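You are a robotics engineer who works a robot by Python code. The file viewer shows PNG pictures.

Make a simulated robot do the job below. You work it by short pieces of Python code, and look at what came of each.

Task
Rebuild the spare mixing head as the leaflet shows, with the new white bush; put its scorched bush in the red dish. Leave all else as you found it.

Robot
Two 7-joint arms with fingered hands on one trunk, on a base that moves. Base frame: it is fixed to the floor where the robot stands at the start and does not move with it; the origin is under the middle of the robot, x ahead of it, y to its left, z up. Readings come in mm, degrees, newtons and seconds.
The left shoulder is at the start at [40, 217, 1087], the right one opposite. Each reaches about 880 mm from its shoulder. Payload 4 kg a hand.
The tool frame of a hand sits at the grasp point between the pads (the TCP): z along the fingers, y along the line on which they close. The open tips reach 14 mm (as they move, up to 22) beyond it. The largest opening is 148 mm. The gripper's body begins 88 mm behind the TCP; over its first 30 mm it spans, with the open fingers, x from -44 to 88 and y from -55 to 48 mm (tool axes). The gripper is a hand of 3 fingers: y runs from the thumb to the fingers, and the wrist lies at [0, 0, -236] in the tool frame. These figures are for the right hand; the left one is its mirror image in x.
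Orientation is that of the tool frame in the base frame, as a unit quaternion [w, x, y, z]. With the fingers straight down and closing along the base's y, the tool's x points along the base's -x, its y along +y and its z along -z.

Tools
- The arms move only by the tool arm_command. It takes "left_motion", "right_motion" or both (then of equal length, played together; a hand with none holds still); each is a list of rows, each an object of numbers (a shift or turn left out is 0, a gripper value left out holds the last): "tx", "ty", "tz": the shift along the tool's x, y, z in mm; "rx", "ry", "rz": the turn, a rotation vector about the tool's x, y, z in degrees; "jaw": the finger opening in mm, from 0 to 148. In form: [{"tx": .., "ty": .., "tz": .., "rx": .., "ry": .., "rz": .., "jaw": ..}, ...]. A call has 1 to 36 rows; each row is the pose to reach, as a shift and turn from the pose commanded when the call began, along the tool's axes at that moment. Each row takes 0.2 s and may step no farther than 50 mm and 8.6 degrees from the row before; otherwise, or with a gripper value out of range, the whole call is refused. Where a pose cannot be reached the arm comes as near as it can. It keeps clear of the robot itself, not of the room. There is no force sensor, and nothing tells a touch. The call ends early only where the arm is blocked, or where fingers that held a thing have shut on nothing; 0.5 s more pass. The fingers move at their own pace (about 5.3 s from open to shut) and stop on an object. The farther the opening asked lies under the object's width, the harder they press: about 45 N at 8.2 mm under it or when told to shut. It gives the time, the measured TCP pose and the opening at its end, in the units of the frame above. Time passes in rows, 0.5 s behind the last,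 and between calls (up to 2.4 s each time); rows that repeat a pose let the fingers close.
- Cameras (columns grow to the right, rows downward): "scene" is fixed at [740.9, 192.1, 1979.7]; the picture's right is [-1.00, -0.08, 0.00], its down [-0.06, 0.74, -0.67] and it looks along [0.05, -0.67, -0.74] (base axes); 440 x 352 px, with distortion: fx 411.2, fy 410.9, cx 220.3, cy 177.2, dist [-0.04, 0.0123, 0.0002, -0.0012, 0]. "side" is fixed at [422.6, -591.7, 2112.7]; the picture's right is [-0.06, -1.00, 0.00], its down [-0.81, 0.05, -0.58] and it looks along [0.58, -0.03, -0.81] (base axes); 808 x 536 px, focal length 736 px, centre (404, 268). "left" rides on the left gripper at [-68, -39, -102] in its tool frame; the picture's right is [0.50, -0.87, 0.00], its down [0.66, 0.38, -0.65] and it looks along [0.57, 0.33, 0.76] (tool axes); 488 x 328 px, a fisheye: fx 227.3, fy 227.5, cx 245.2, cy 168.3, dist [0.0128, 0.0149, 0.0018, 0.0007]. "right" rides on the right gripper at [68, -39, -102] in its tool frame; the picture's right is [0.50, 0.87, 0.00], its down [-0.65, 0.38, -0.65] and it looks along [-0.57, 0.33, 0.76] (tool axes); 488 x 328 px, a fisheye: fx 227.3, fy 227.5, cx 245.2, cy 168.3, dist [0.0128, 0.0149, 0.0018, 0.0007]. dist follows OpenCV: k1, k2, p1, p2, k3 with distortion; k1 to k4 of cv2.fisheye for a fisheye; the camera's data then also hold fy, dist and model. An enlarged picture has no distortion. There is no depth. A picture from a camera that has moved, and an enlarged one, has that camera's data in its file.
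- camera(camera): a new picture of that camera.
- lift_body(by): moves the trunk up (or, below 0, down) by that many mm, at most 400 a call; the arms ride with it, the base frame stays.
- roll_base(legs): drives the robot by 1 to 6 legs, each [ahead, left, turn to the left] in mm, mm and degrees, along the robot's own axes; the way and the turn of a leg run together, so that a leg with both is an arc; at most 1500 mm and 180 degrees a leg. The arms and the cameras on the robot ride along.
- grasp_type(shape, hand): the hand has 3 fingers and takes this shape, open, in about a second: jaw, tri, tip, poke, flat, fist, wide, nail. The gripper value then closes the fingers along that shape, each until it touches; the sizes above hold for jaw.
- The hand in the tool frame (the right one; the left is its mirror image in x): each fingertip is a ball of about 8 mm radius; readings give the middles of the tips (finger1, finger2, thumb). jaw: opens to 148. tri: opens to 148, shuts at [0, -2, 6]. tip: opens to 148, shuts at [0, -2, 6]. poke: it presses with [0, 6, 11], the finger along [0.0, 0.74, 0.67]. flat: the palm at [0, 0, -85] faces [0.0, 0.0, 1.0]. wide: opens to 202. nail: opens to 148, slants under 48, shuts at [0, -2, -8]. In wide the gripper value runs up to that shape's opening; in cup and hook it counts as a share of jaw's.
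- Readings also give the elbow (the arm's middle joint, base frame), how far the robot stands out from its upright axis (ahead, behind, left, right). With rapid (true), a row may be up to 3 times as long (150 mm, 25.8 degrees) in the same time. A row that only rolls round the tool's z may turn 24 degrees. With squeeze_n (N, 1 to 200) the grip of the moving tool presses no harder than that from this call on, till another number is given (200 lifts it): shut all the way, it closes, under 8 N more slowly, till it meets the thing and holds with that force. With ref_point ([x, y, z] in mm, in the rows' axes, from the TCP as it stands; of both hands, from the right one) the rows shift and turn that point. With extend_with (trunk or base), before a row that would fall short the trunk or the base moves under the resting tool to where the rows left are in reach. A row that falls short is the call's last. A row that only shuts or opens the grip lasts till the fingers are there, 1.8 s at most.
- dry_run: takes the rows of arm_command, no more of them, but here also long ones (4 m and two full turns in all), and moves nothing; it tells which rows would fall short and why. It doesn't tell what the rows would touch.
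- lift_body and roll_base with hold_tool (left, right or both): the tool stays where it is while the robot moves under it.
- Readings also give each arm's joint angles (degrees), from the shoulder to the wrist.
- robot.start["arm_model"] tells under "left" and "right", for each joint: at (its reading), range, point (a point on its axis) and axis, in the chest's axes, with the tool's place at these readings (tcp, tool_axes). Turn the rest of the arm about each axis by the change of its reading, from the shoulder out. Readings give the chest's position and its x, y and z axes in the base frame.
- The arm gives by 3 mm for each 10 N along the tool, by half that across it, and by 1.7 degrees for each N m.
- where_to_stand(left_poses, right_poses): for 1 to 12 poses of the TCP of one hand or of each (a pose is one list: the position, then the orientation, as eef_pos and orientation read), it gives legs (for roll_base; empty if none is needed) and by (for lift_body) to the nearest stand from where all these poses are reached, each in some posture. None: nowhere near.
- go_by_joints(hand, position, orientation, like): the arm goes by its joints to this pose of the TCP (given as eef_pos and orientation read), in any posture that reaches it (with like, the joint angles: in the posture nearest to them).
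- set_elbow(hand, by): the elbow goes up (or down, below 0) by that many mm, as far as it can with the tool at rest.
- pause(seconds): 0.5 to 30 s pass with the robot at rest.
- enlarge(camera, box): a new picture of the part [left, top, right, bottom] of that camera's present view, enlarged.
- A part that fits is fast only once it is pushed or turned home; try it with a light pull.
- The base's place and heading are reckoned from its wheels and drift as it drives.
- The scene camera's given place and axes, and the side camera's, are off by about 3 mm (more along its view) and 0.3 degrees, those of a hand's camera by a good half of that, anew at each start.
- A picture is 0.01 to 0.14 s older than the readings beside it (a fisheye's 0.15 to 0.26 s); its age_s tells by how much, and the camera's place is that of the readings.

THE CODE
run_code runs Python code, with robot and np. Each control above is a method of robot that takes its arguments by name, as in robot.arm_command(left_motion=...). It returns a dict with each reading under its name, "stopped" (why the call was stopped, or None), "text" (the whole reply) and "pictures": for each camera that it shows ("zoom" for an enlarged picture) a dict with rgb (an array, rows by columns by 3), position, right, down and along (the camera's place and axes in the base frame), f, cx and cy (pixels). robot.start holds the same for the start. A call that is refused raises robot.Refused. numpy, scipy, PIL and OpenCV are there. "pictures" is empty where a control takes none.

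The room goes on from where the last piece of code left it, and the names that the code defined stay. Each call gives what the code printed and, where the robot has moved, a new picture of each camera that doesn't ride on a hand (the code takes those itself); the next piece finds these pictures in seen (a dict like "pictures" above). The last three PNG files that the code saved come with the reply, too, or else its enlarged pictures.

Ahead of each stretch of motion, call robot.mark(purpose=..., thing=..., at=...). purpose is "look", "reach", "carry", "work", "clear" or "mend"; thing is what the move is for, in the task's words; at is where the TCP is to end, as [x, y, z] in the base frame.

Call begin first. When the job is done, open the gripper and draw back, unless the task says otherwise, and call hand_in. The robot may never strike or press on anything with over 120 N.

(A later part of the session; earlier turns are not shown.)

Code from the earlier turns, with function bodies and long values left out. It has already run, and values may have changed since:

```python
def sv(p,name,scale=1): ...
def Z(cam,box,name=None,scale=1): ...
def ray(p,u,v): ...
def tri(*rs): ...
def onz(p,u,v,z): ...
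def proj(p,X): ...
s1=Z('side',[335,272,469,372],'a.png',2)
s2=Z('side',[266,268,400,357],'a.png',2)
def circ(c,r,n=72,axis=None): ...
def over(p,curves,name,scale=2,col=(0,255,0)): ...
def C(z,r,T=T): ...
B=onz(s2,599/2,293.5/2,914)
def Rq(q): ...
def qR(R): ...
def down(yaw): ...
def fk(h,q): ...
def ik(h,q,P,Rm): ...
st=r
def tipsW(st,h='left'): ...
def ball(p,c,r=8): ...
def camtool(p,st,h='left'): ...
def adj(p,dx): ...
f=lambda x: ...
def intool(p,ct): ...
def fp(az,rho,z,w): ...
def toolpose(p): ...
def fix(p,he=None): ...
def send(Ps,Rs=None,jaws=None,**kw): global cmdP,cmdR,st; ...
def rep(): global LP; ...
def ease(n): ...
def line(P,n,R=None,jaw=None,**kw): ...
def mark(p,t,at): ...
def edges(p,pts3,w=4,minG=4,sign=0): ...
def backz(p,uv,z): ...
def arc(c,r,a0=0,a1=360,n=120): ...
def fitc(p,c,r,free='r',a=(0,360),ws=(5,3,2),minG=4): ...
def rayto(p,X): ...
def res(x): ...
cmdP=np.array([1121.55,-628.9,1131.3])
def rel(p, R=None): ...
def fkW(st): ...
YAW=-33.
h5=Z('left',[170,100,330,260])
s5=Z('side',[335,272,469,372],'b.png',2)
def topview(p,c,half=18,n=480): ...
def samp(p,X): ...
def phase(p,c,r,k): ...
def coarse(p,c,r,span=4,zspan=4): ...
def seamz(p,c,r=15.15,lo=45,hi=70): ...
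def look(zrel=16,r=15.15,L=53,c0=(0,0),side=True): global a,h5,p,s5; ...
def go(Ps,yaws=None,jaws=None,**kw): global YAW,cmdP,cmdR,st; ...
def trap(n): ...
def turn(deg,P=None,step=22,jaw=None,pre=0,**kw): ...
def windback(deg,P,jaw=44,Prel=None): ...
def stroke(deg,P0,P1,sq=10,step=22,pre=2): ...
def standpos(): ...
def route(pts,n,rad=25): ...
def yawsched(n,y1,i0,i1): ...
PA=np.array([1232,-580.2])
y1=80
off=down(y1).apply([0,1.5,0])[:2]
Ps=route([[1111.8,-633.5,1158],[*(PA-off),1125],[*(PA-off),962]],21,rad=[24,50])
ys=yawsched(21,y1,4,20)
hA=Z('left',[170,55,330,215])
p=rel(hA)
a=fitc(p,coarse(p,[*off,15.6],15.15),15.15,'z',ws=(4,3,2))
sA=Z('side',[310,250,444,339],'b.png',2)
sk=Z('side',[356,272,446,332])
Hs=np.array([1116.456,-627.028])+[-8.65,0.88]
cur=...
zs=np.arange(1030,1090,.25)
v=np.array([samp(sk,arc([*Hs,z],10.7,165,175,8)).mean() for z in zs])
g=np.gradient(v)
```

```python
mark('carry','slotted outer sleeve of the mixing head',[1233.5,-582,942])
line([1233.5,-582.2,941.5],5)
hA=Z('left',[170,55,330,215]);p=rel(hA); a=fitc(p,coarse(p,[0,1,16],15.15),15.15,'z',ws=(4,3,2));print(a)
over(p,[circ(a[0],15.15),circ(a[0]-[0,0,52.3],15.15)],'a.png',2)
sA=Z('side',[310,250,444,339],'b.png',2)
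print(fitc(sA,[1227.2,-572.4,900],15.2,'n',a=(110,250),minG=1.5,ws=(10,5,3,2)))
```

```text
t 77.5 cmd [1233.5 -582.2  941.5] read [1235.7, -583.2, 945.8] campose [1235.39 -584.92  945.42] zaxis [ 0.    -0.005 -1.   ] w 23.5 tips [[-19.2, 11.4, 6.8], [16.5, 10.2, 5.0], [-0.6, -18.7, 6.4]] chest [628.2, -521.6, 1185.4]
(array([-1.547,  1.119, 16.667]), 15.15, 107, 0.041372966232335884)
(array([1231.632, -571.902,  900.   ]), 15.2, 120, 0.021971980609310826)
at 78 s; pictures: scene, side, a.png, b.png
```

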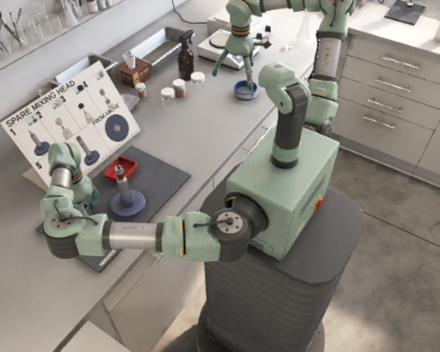

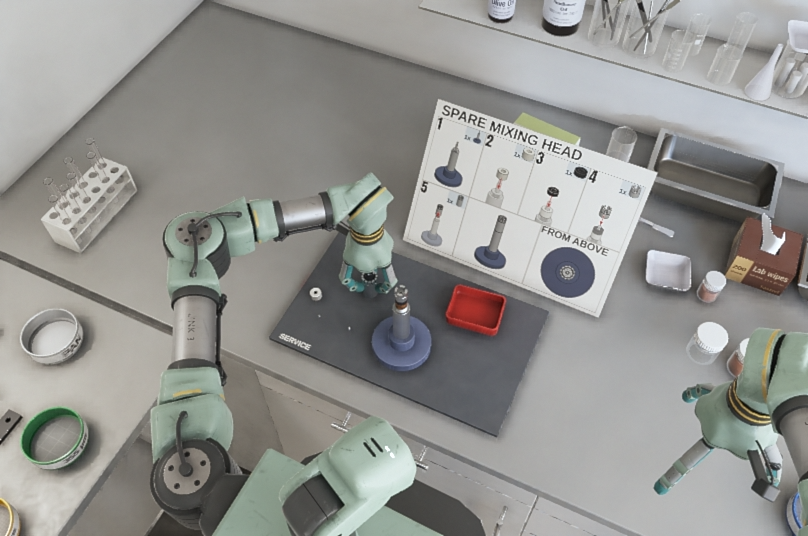

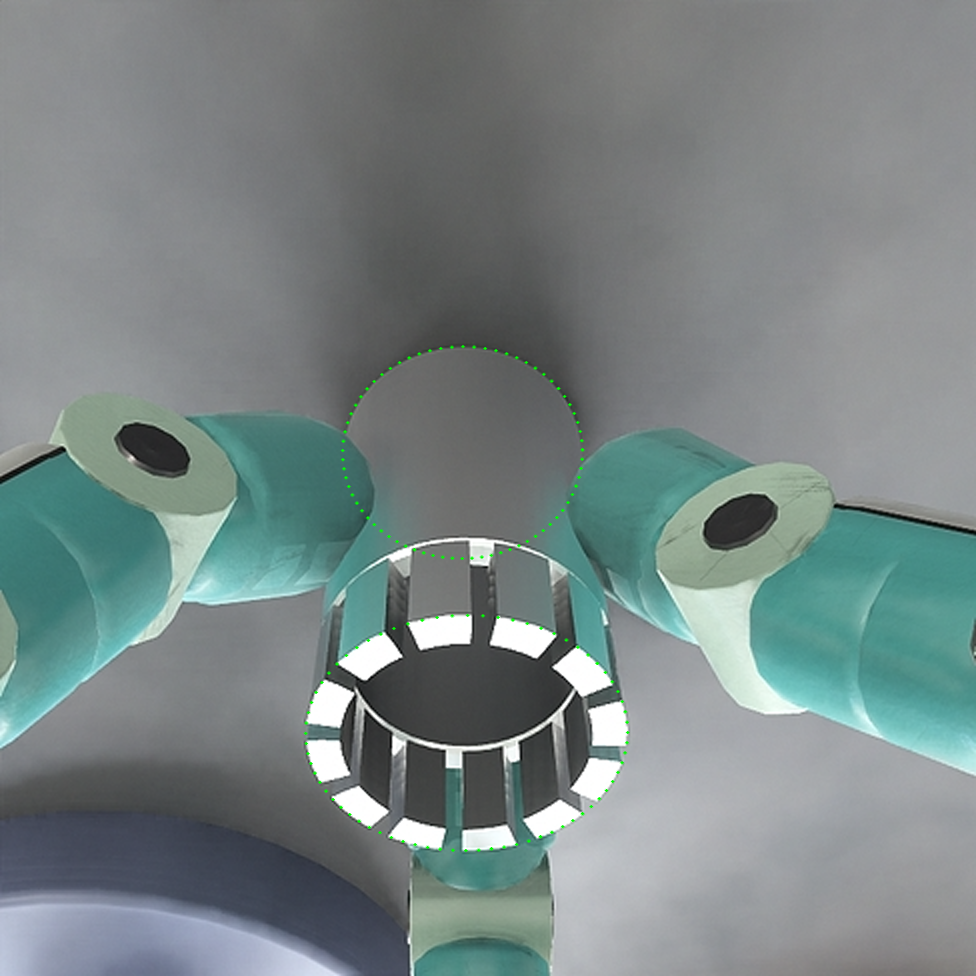

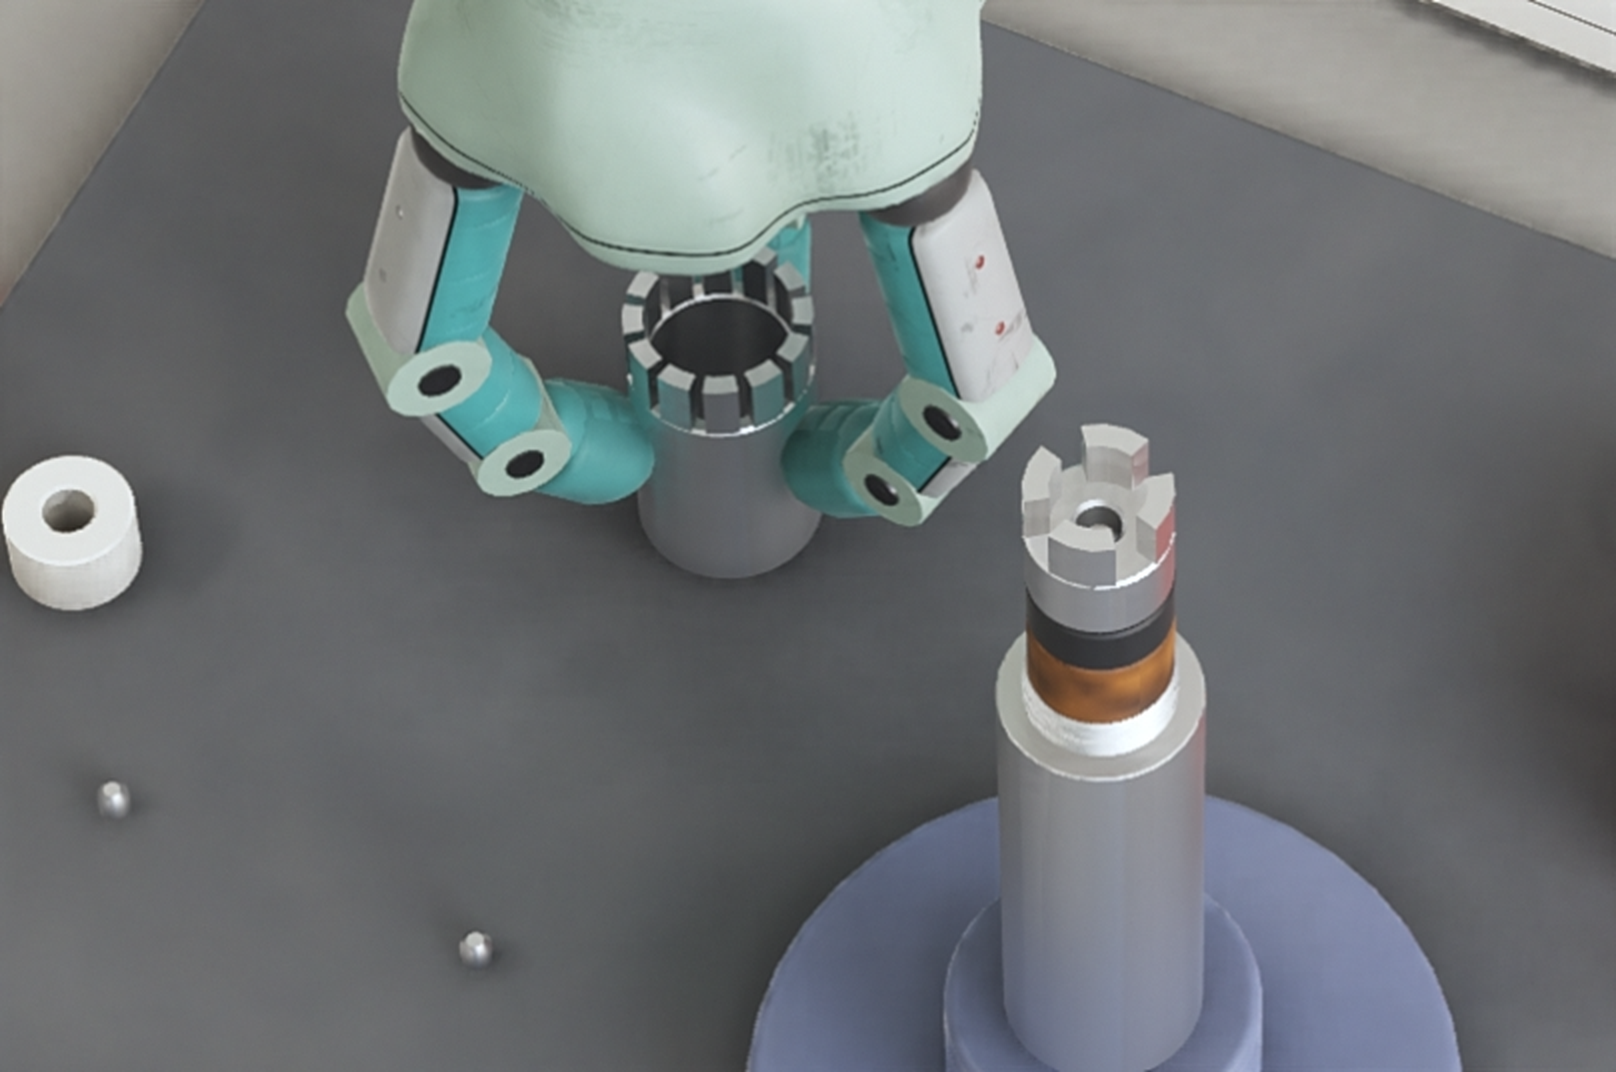

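```python
hw=Z('left',[60,100,430,328],'a.png',3); sv(LP,'b.png',2); stA=st; relA=a[0].copy()
```

```text
at 78 s; pictures: a.png, b.png
```

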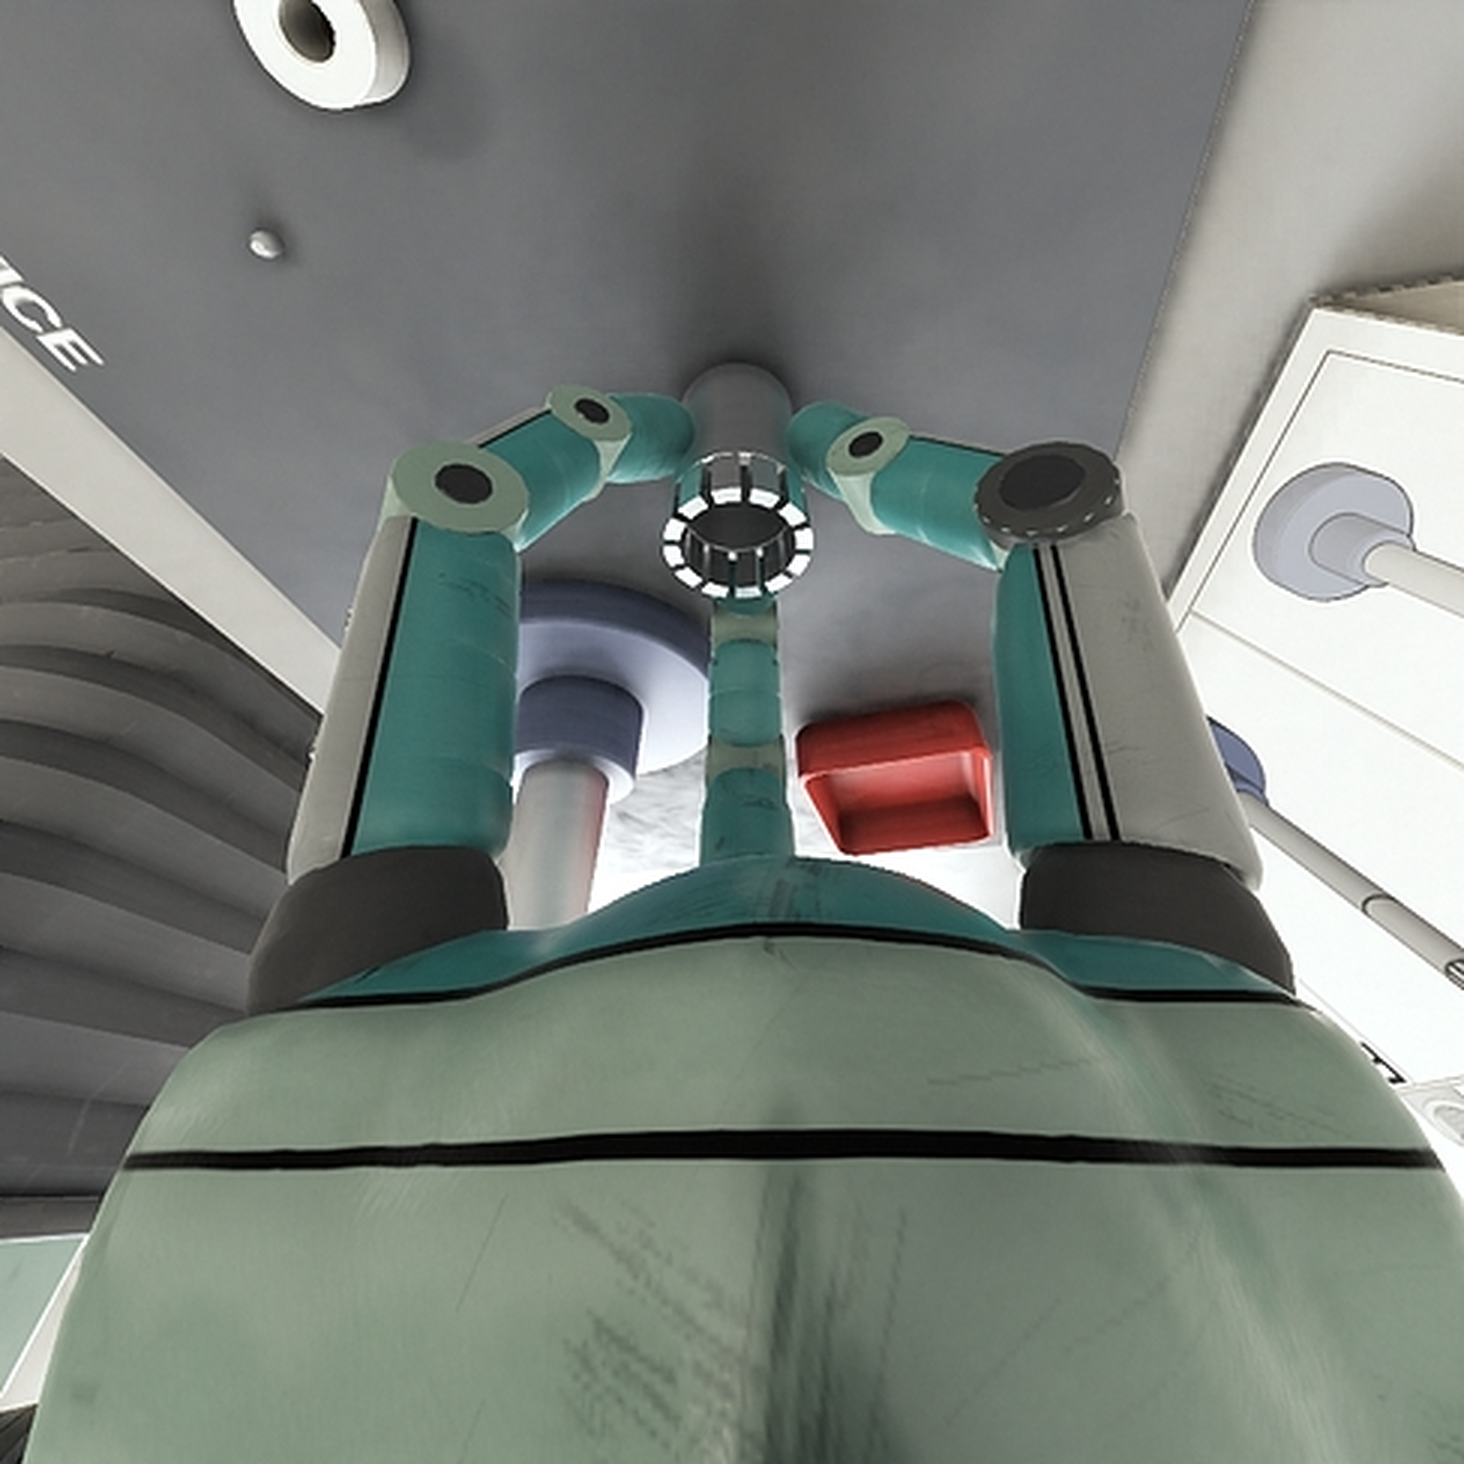

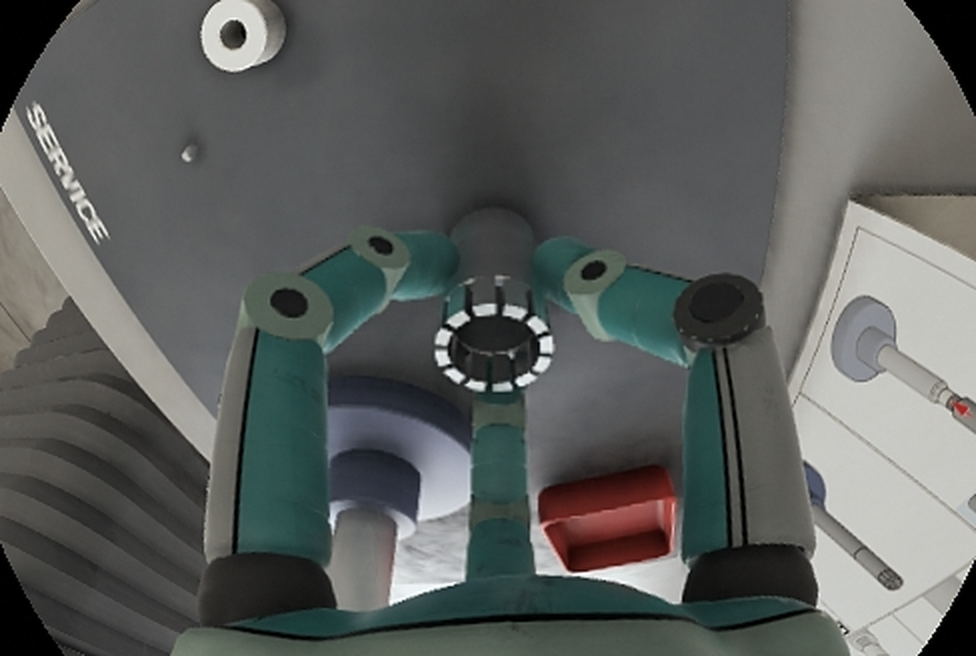

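```python
hb=Z('left',[75,0,165,90]);p=rel(hb)
c0=onz(rel(LP),232/2,35/2,-22); ab=fitc(p,coarse(p,c0,10.65),10.65,'z'); print('bush top rel',ab,fitc(p,ab[0],4.2),toolpose(hb)[0]+ab[0])
over(p,[circ(ab[0],10.65),circ(ab[0]-[0,0,13.5],10.65)],'a.png',2)
print('pinC',onz(rel(hw),257/3,247/3,ab[0][2]-8.3)+toolpose(hb)[0])
print('stator foot rel z',relA[2]-52.3)
```

```text
bush top rel (array([ -5.713, 107.682, -25.339]), 10.65, 120, 0.017896820926604384) (array([ -5.663, 107.654, -25.339]), np.float64(4.290733367839139), 120, 0.0120201871779404) [1229.673 -477.233  920.079]
pinC [1181.17  -483.343  911.779]
stator foot rel z -35.63262970263966
at 78 s; pictures: a.png
```

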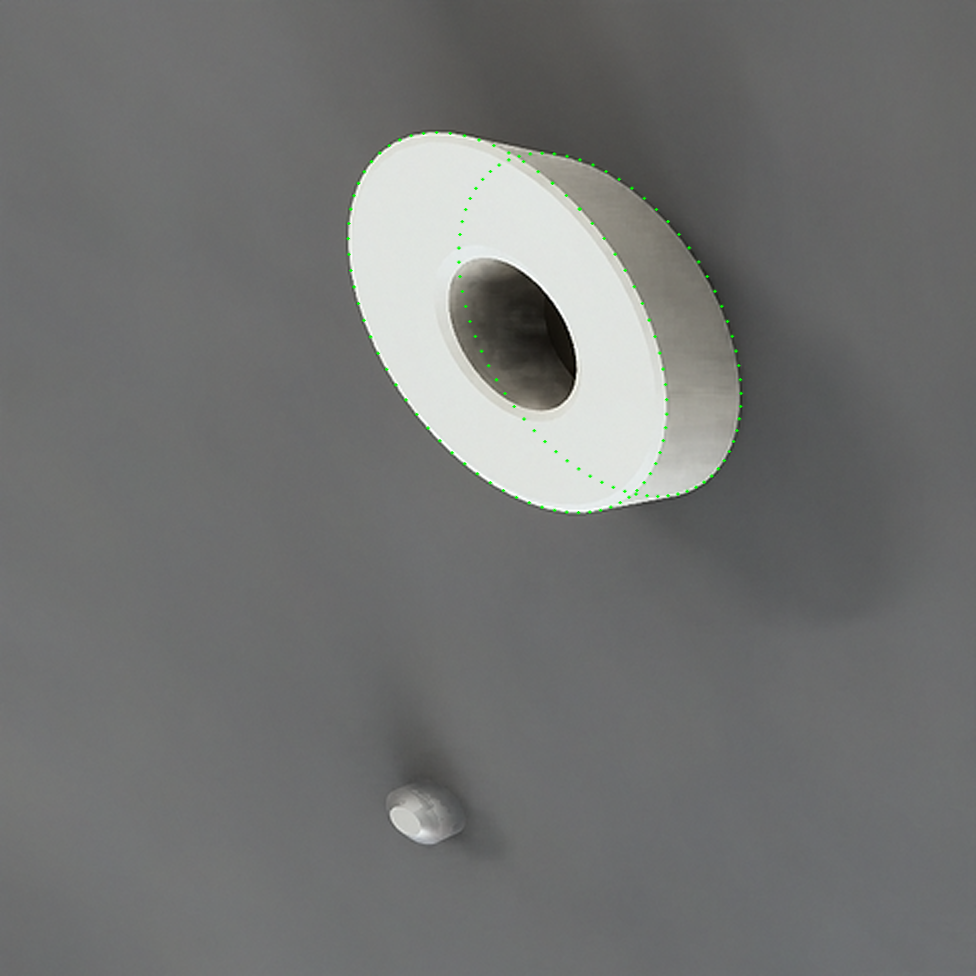

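```python
mark('clear','slotted outer sleeve of the mixing head',[1234,-583,1000])
go([[1234,-582.8,944.5]]*2,jaws=[None,44])
sA2=Z('side',[310,250,444,339],'c.png',2); print(fitc(sA2,[1231.6,-571.9,900],15.2,'n',a=(110,250),minG=1.5,ws=(10,5,3,2)))
hA=Z('left',[190,95,310,215]);p=rel(hA); a=fitc(p,coarse(p,[0,1,16],15.15),15.15,'z',ws=(4,3,2));print(a); STAT_PARK=cmdP+a[0]; print(STAT_PARK)
mark('reach','rotor of the mixing head',[1112.5,-633.3,1085])
Ps=route([[1234,-582.8,1135],[1112.5,-633.3,1135],[1112.5,-633.3,1085]],20,rad=[60,25]); ys=yawsched(20,-55,3,20)
go(Ps,ys,[44]*6+[40]*14)
def lookr(zrel,r=10.6,L=(9,21),c0=(0,0),box=(200,95,300,195),ph=True):
    global h5,p,a,s5
    h5=Z('left',list(box));p=rel(h5)
    a=fitc(p,coarse(p,[*c0,zrel],r),r,'z',ws=(4,3,2)); print('rel',a,'cmd+rel',cmdP+a[0],'cam+rel',toolpose(h5)[0]+a[0],'phase',phase(p,a[0],9.2,4).round(1) if ph else '')
    over(p,[circ(a[0]-[0,0,l],r,48) for l in (0,)+tuple(L)],'a.png',2)
    s5=Z('side',[335,272,469,372],'b.png',2); print('stand',standpos())
lookr(6.5)
```

```text
t 78.9 cmd [1234.  -582.8  944.5] read [1235.3, -583.2, 940.7] campose [1234.48 -584.03  943.52] zaxis [-0.003 -0.005 -1.   ] w 43.5 tips [[-25.6, 15.0, 6.0], [25.8, 15.3, 6.0], [-0.3, -29.9, 6.4]] chest [628.8, -521.4, 1186.0]
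   yaw 80.0 joints [94.1, 40.1, -97.8, 85.7, -118.4, 102.3, 33.8]
(array([1231.652, -571.946,  900.   ]), 15.2, 120, 0.03264368780391802)
(array([-1.173,  1.294, 19.196]), 15.15, 97, 0.04011041715205366)
[1232.827 -581.506  963.696]
t 83.4 cmd [1112.5 -633.3 1085. ] read [1112.1, -633.5, 1084.0] campose [1111.84 -633.78 1083.8 ] zaxis [-0.    -0.001 -1.   ] w 38.5 tips [[-24.1, 14.1, 5.9], [23.7, 13.3, 5.6], [0.2, -27.8, 6.5]] chest [628.5, -521.6, 1186.0]
   yaw -55.0 joints [115.8, 32.8, -102.3, 101.4, -102.5, 106.4, -82.9]
rel (array([-0.157,  0.732,  4.91 ]), 10.6, 84, 0.047329745898892384) cmd+rel [1112.343 -632.568 1089.91 ] cam+rel [1111.678 -633.052 1088.711] phase 69.0
stand [-0.1   0.16]
at 83 s; pictures: scene, side, c.png, a.png, b.png
```

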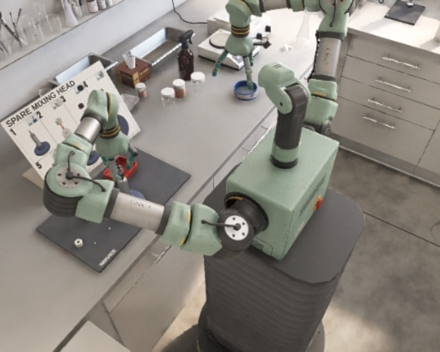

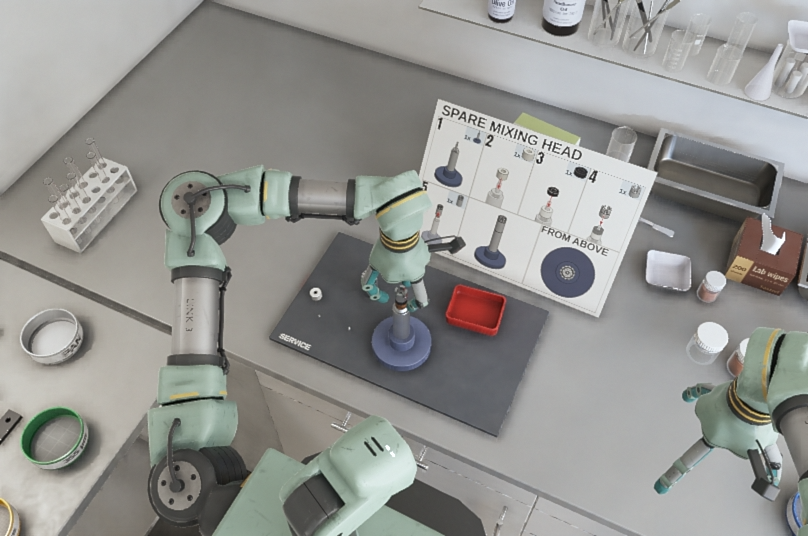

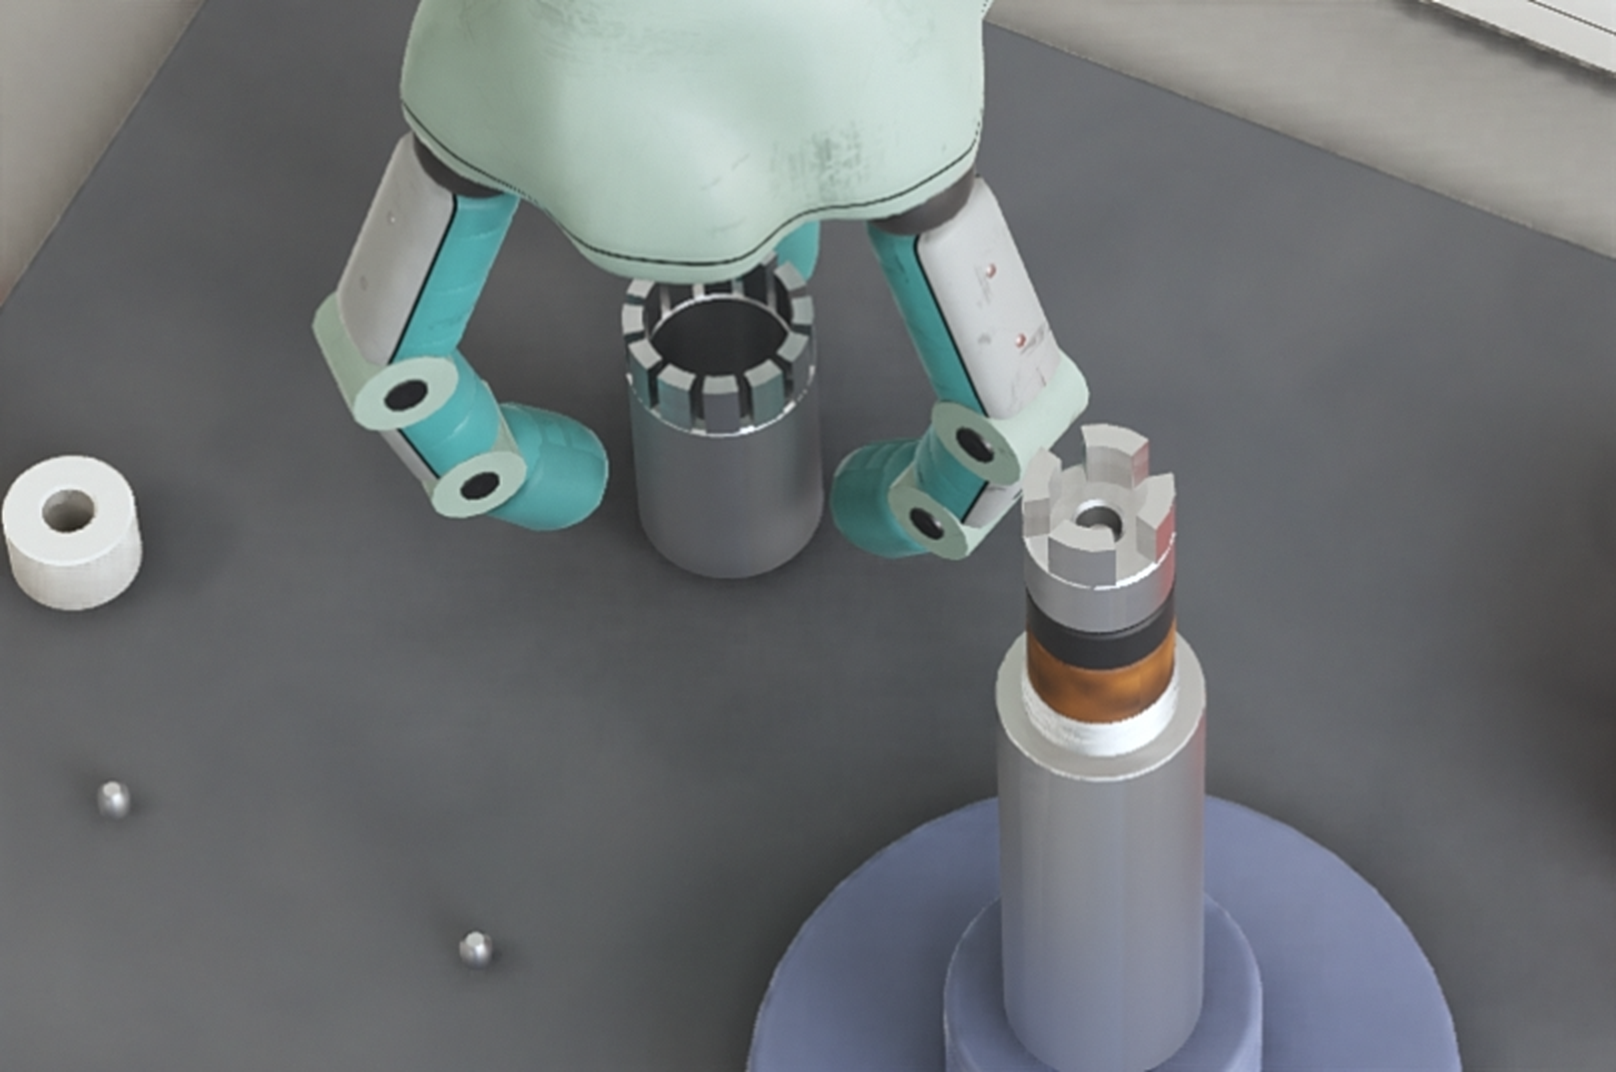

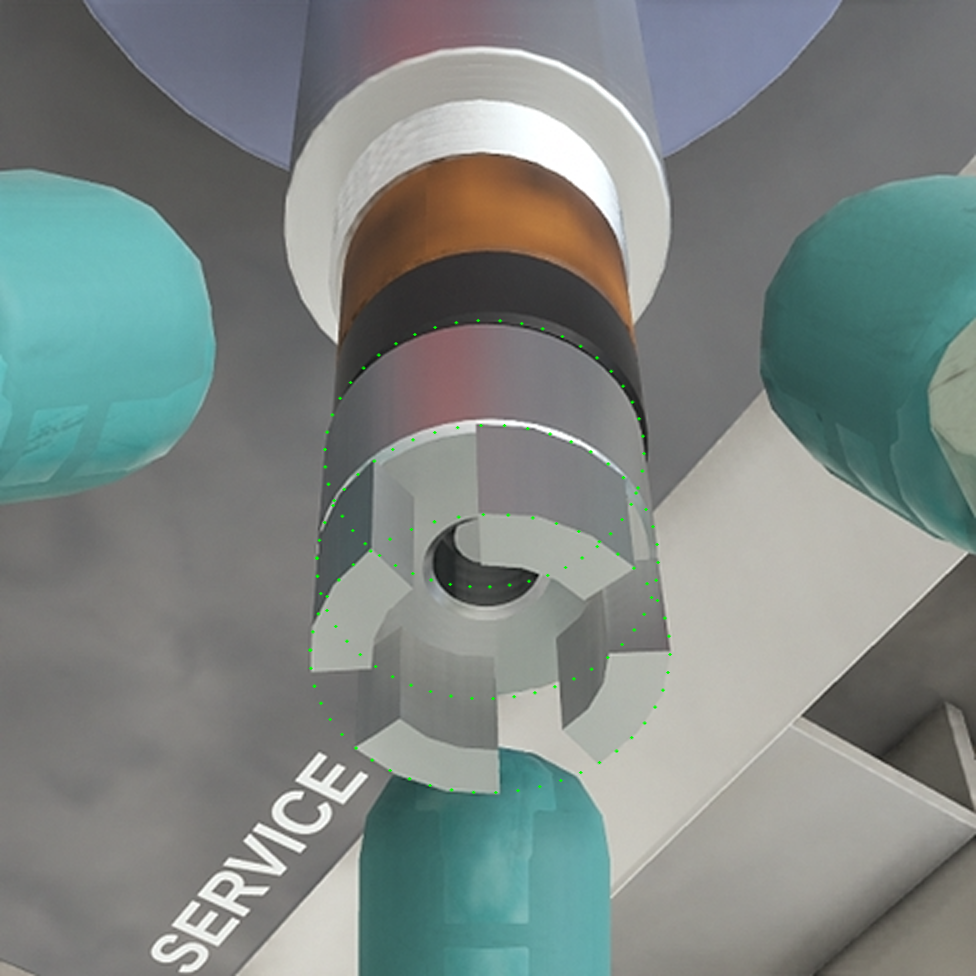

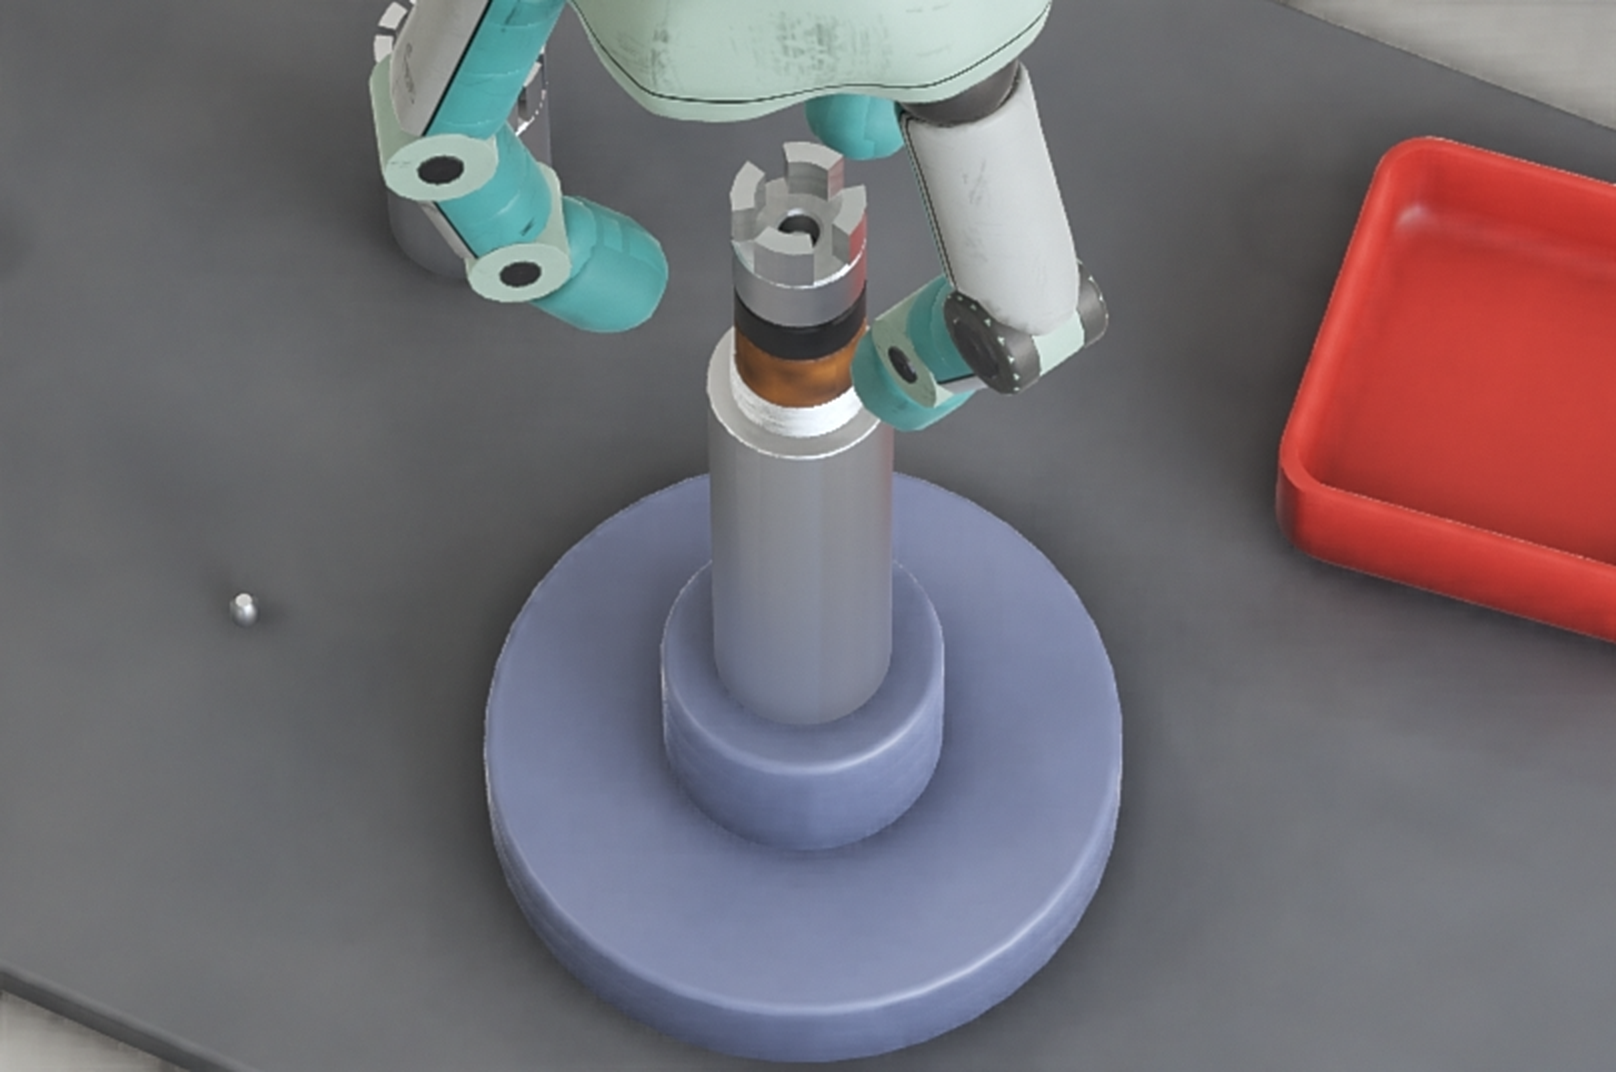

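```python
def camaz(p,c): d=p['position'][:2]-np.array(c)[:2]; return np.degrees(np.arctan2(d[1],d[0]))
az=camaz(p,a[0])
sh=fitc(p,coarse(p,a[0]-[0,0,52],15.0,2,2),15.0,'z',a=(az-110,az+110)); print('shoulder r15',sh)
for z in (5,6,7,8):
    o_,d_=rayto(p,a[0]); c=o_+d_*(z-o_[2])/d_[2]; o_,d_=rayto(p,sh[0]); c2_=o_+d_*(z-52.4-o_[2])/d_[2]
    print(z,c,10.6*(o_[2]-z)/(o_[2]-a[0][2]),c2_,15*(o_[2]-c2_[2])/(o_[2]-sh[0][2]))
print(fitc(sk,[*Hs,1032.6],15.0,a=(70,290)))
cA=Z('scene',[65,185,125,233],'a.png',3)
sA3=Z('side',[340,265,400,305],'b.png',1.5)
```

```text
shoulder r15 (array([ -0.145,   0.909, -47.732]), 15.0, 120, 0.015691737457837363)
5 [-0.148  0.658  5.   ] 10.590036267629312 [ -0.125   0.732 -47.4  ] 14.96653700963279
6 [-0.051 -0.162  6.   ] 10.479681720598068 [ -0.062   0.202 -46.4  ] 14.86565969348456
7 [ 0.046 -0.982  7.   ] 10.369327173566823 [  0.001  -0.329 -45.4  ] 14.76478237733633
8 [ 0.143 -1.801  8.   ] 10.258972626535577 [  0.064  -0.86  -44.4  ] 14.6639050611881
(array([1107.005, -626.17 , 1032.6  ]), np.float64(15.075290801452816), 120, 0.026065607913156263)
at 83 s; pictures: a.png, b.png
```

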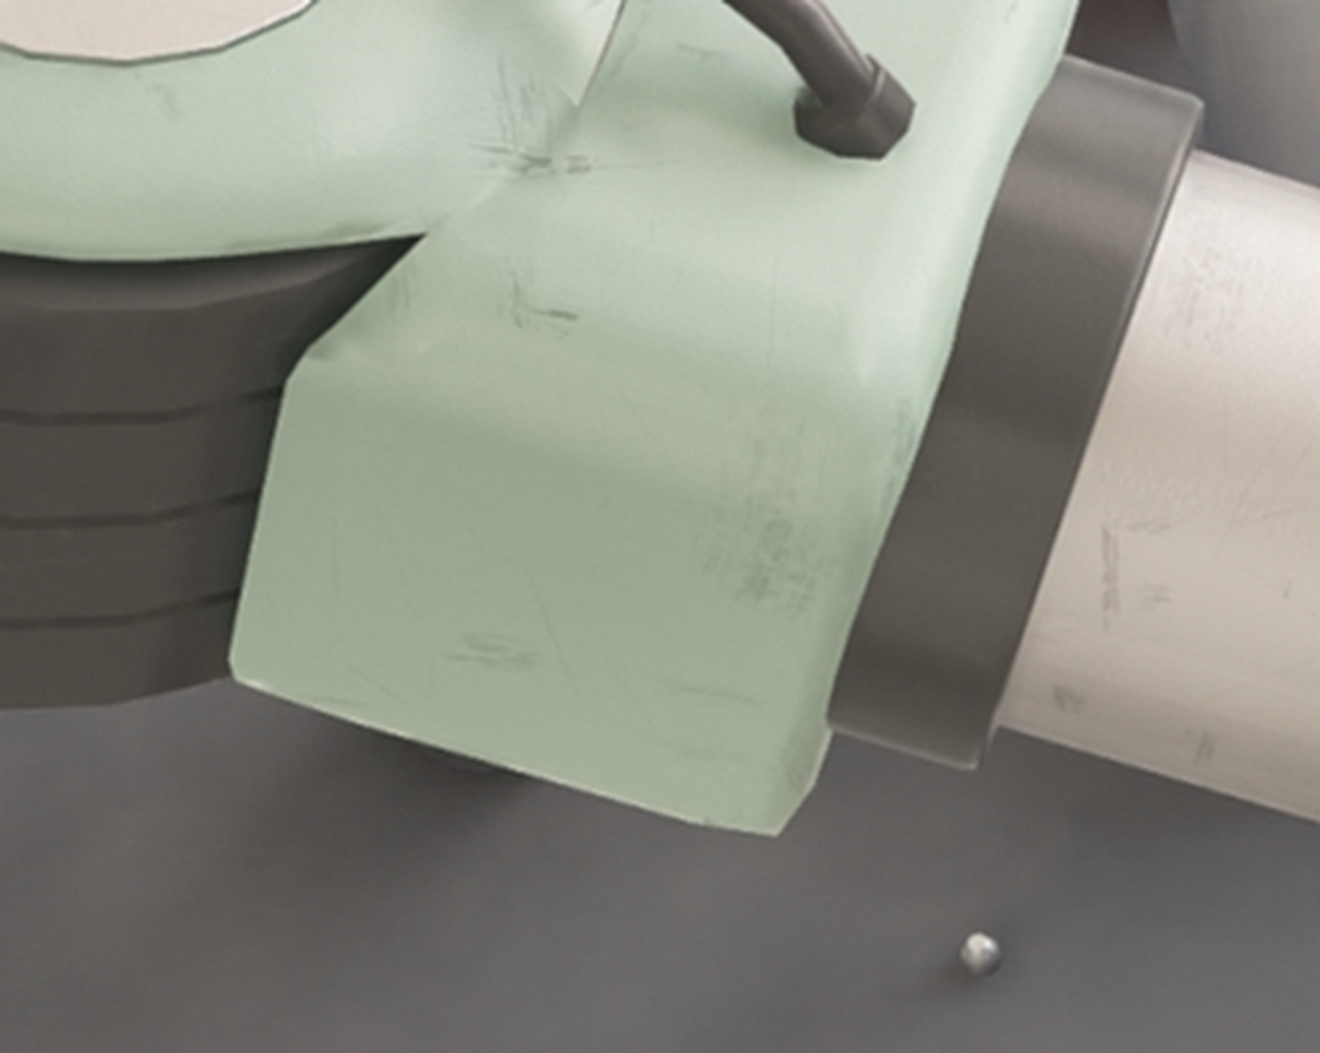

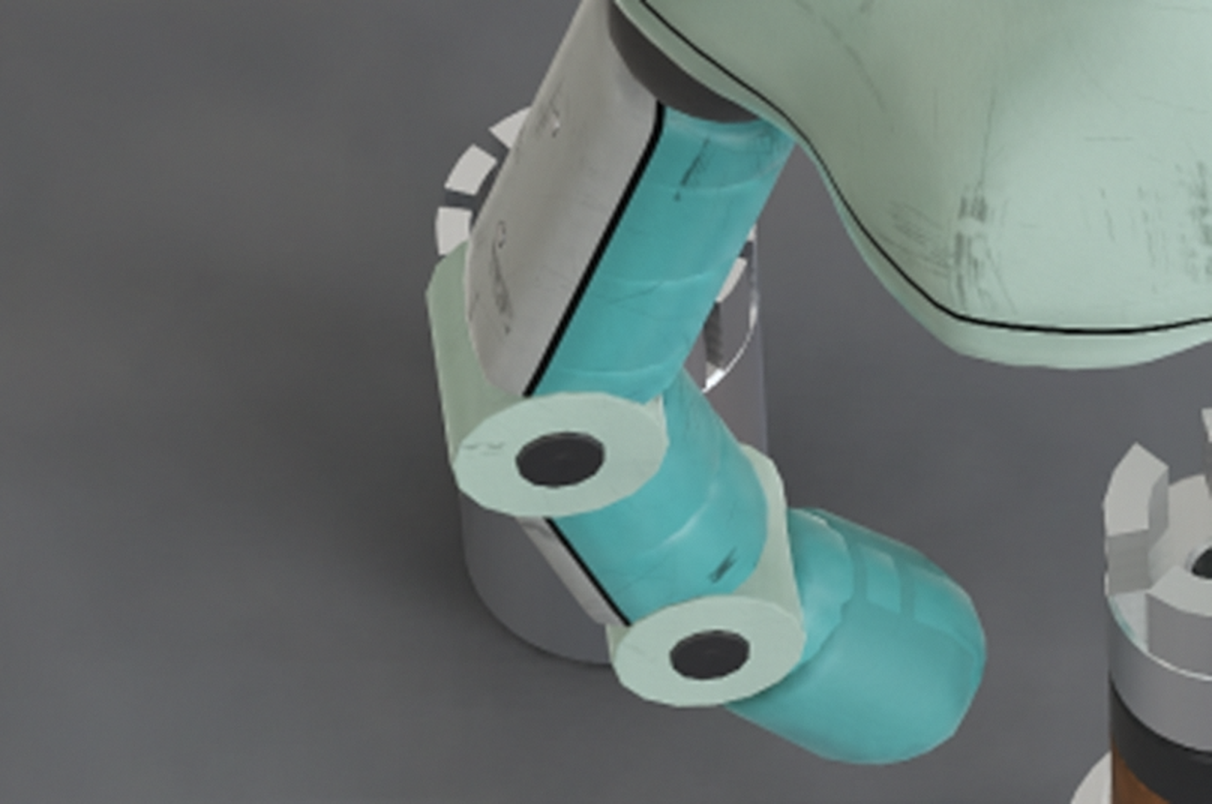

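```python
mark('work','rotor of the mixing head',[1112.4,-633.0,1086])
P=np.array([1112.4,-633.0,1082.7])
go([P,P,P],jaws=[None,0,0],squeeze_n=14)
lookr(7.3)
turn(30,P,step=10)
lookr(7.3)
```

```text
t 85.0 cmd [1112.4 -633.  1082.7] read [1111.3, -635.5, 1080.9] campose [1112.59 -632.93 1082.14] zaxis [-0.    -0.001 -1.   ] w 13.6 tips [[-13.7, 8.3, 5.9], [13.5, 8.2, 6.4], [-0.7, -15.1, 6.2]] chest [628.5, -522.6, 1186.1]
   yaw -55.0 joints [115.5, 32.9, -102.3, 101.6, -102.6, 106.2, -82.7]
rel (array([0.503, 0.708, 8.426]), 10.6, 87, 0.047445372980437384) cmd+rel [1112.903 -632.292 1091.126] cam+rel [1113.09  -632.223 1090.565] phase 70.7
stand [-0.09  0.16]
t 86.4 cmd [1112.4 -633.  1082.7] read [1112.5, -633.8, 1082.8] campose [1112.08 -633.92 1081.27] zaxis [ 0.003  0.003 -1.   ] w 13.7 tips [[-14.2, 5.4, 5.7], [11.0, 10.7, 5.5], [-0.7, -15.1, 6.2]] chest [628.6, -522.8, 1186.1]
   yaw -25.0 joints [114.3, 33.1, -100.6, 101.5, -104.5, 108.0, -52.9]
rel (array([-0.241,  1.066,  8.624]), 10.6, 92, 0.04273963538128989) cmd+rel [1112.159 -631.934 1091.324] cam+rel [1111.837 -632.857 1089.891] phase 71.5
stand [0.65 0.49]
at 86 s; pictures: scene, side, a.png, b.png
```

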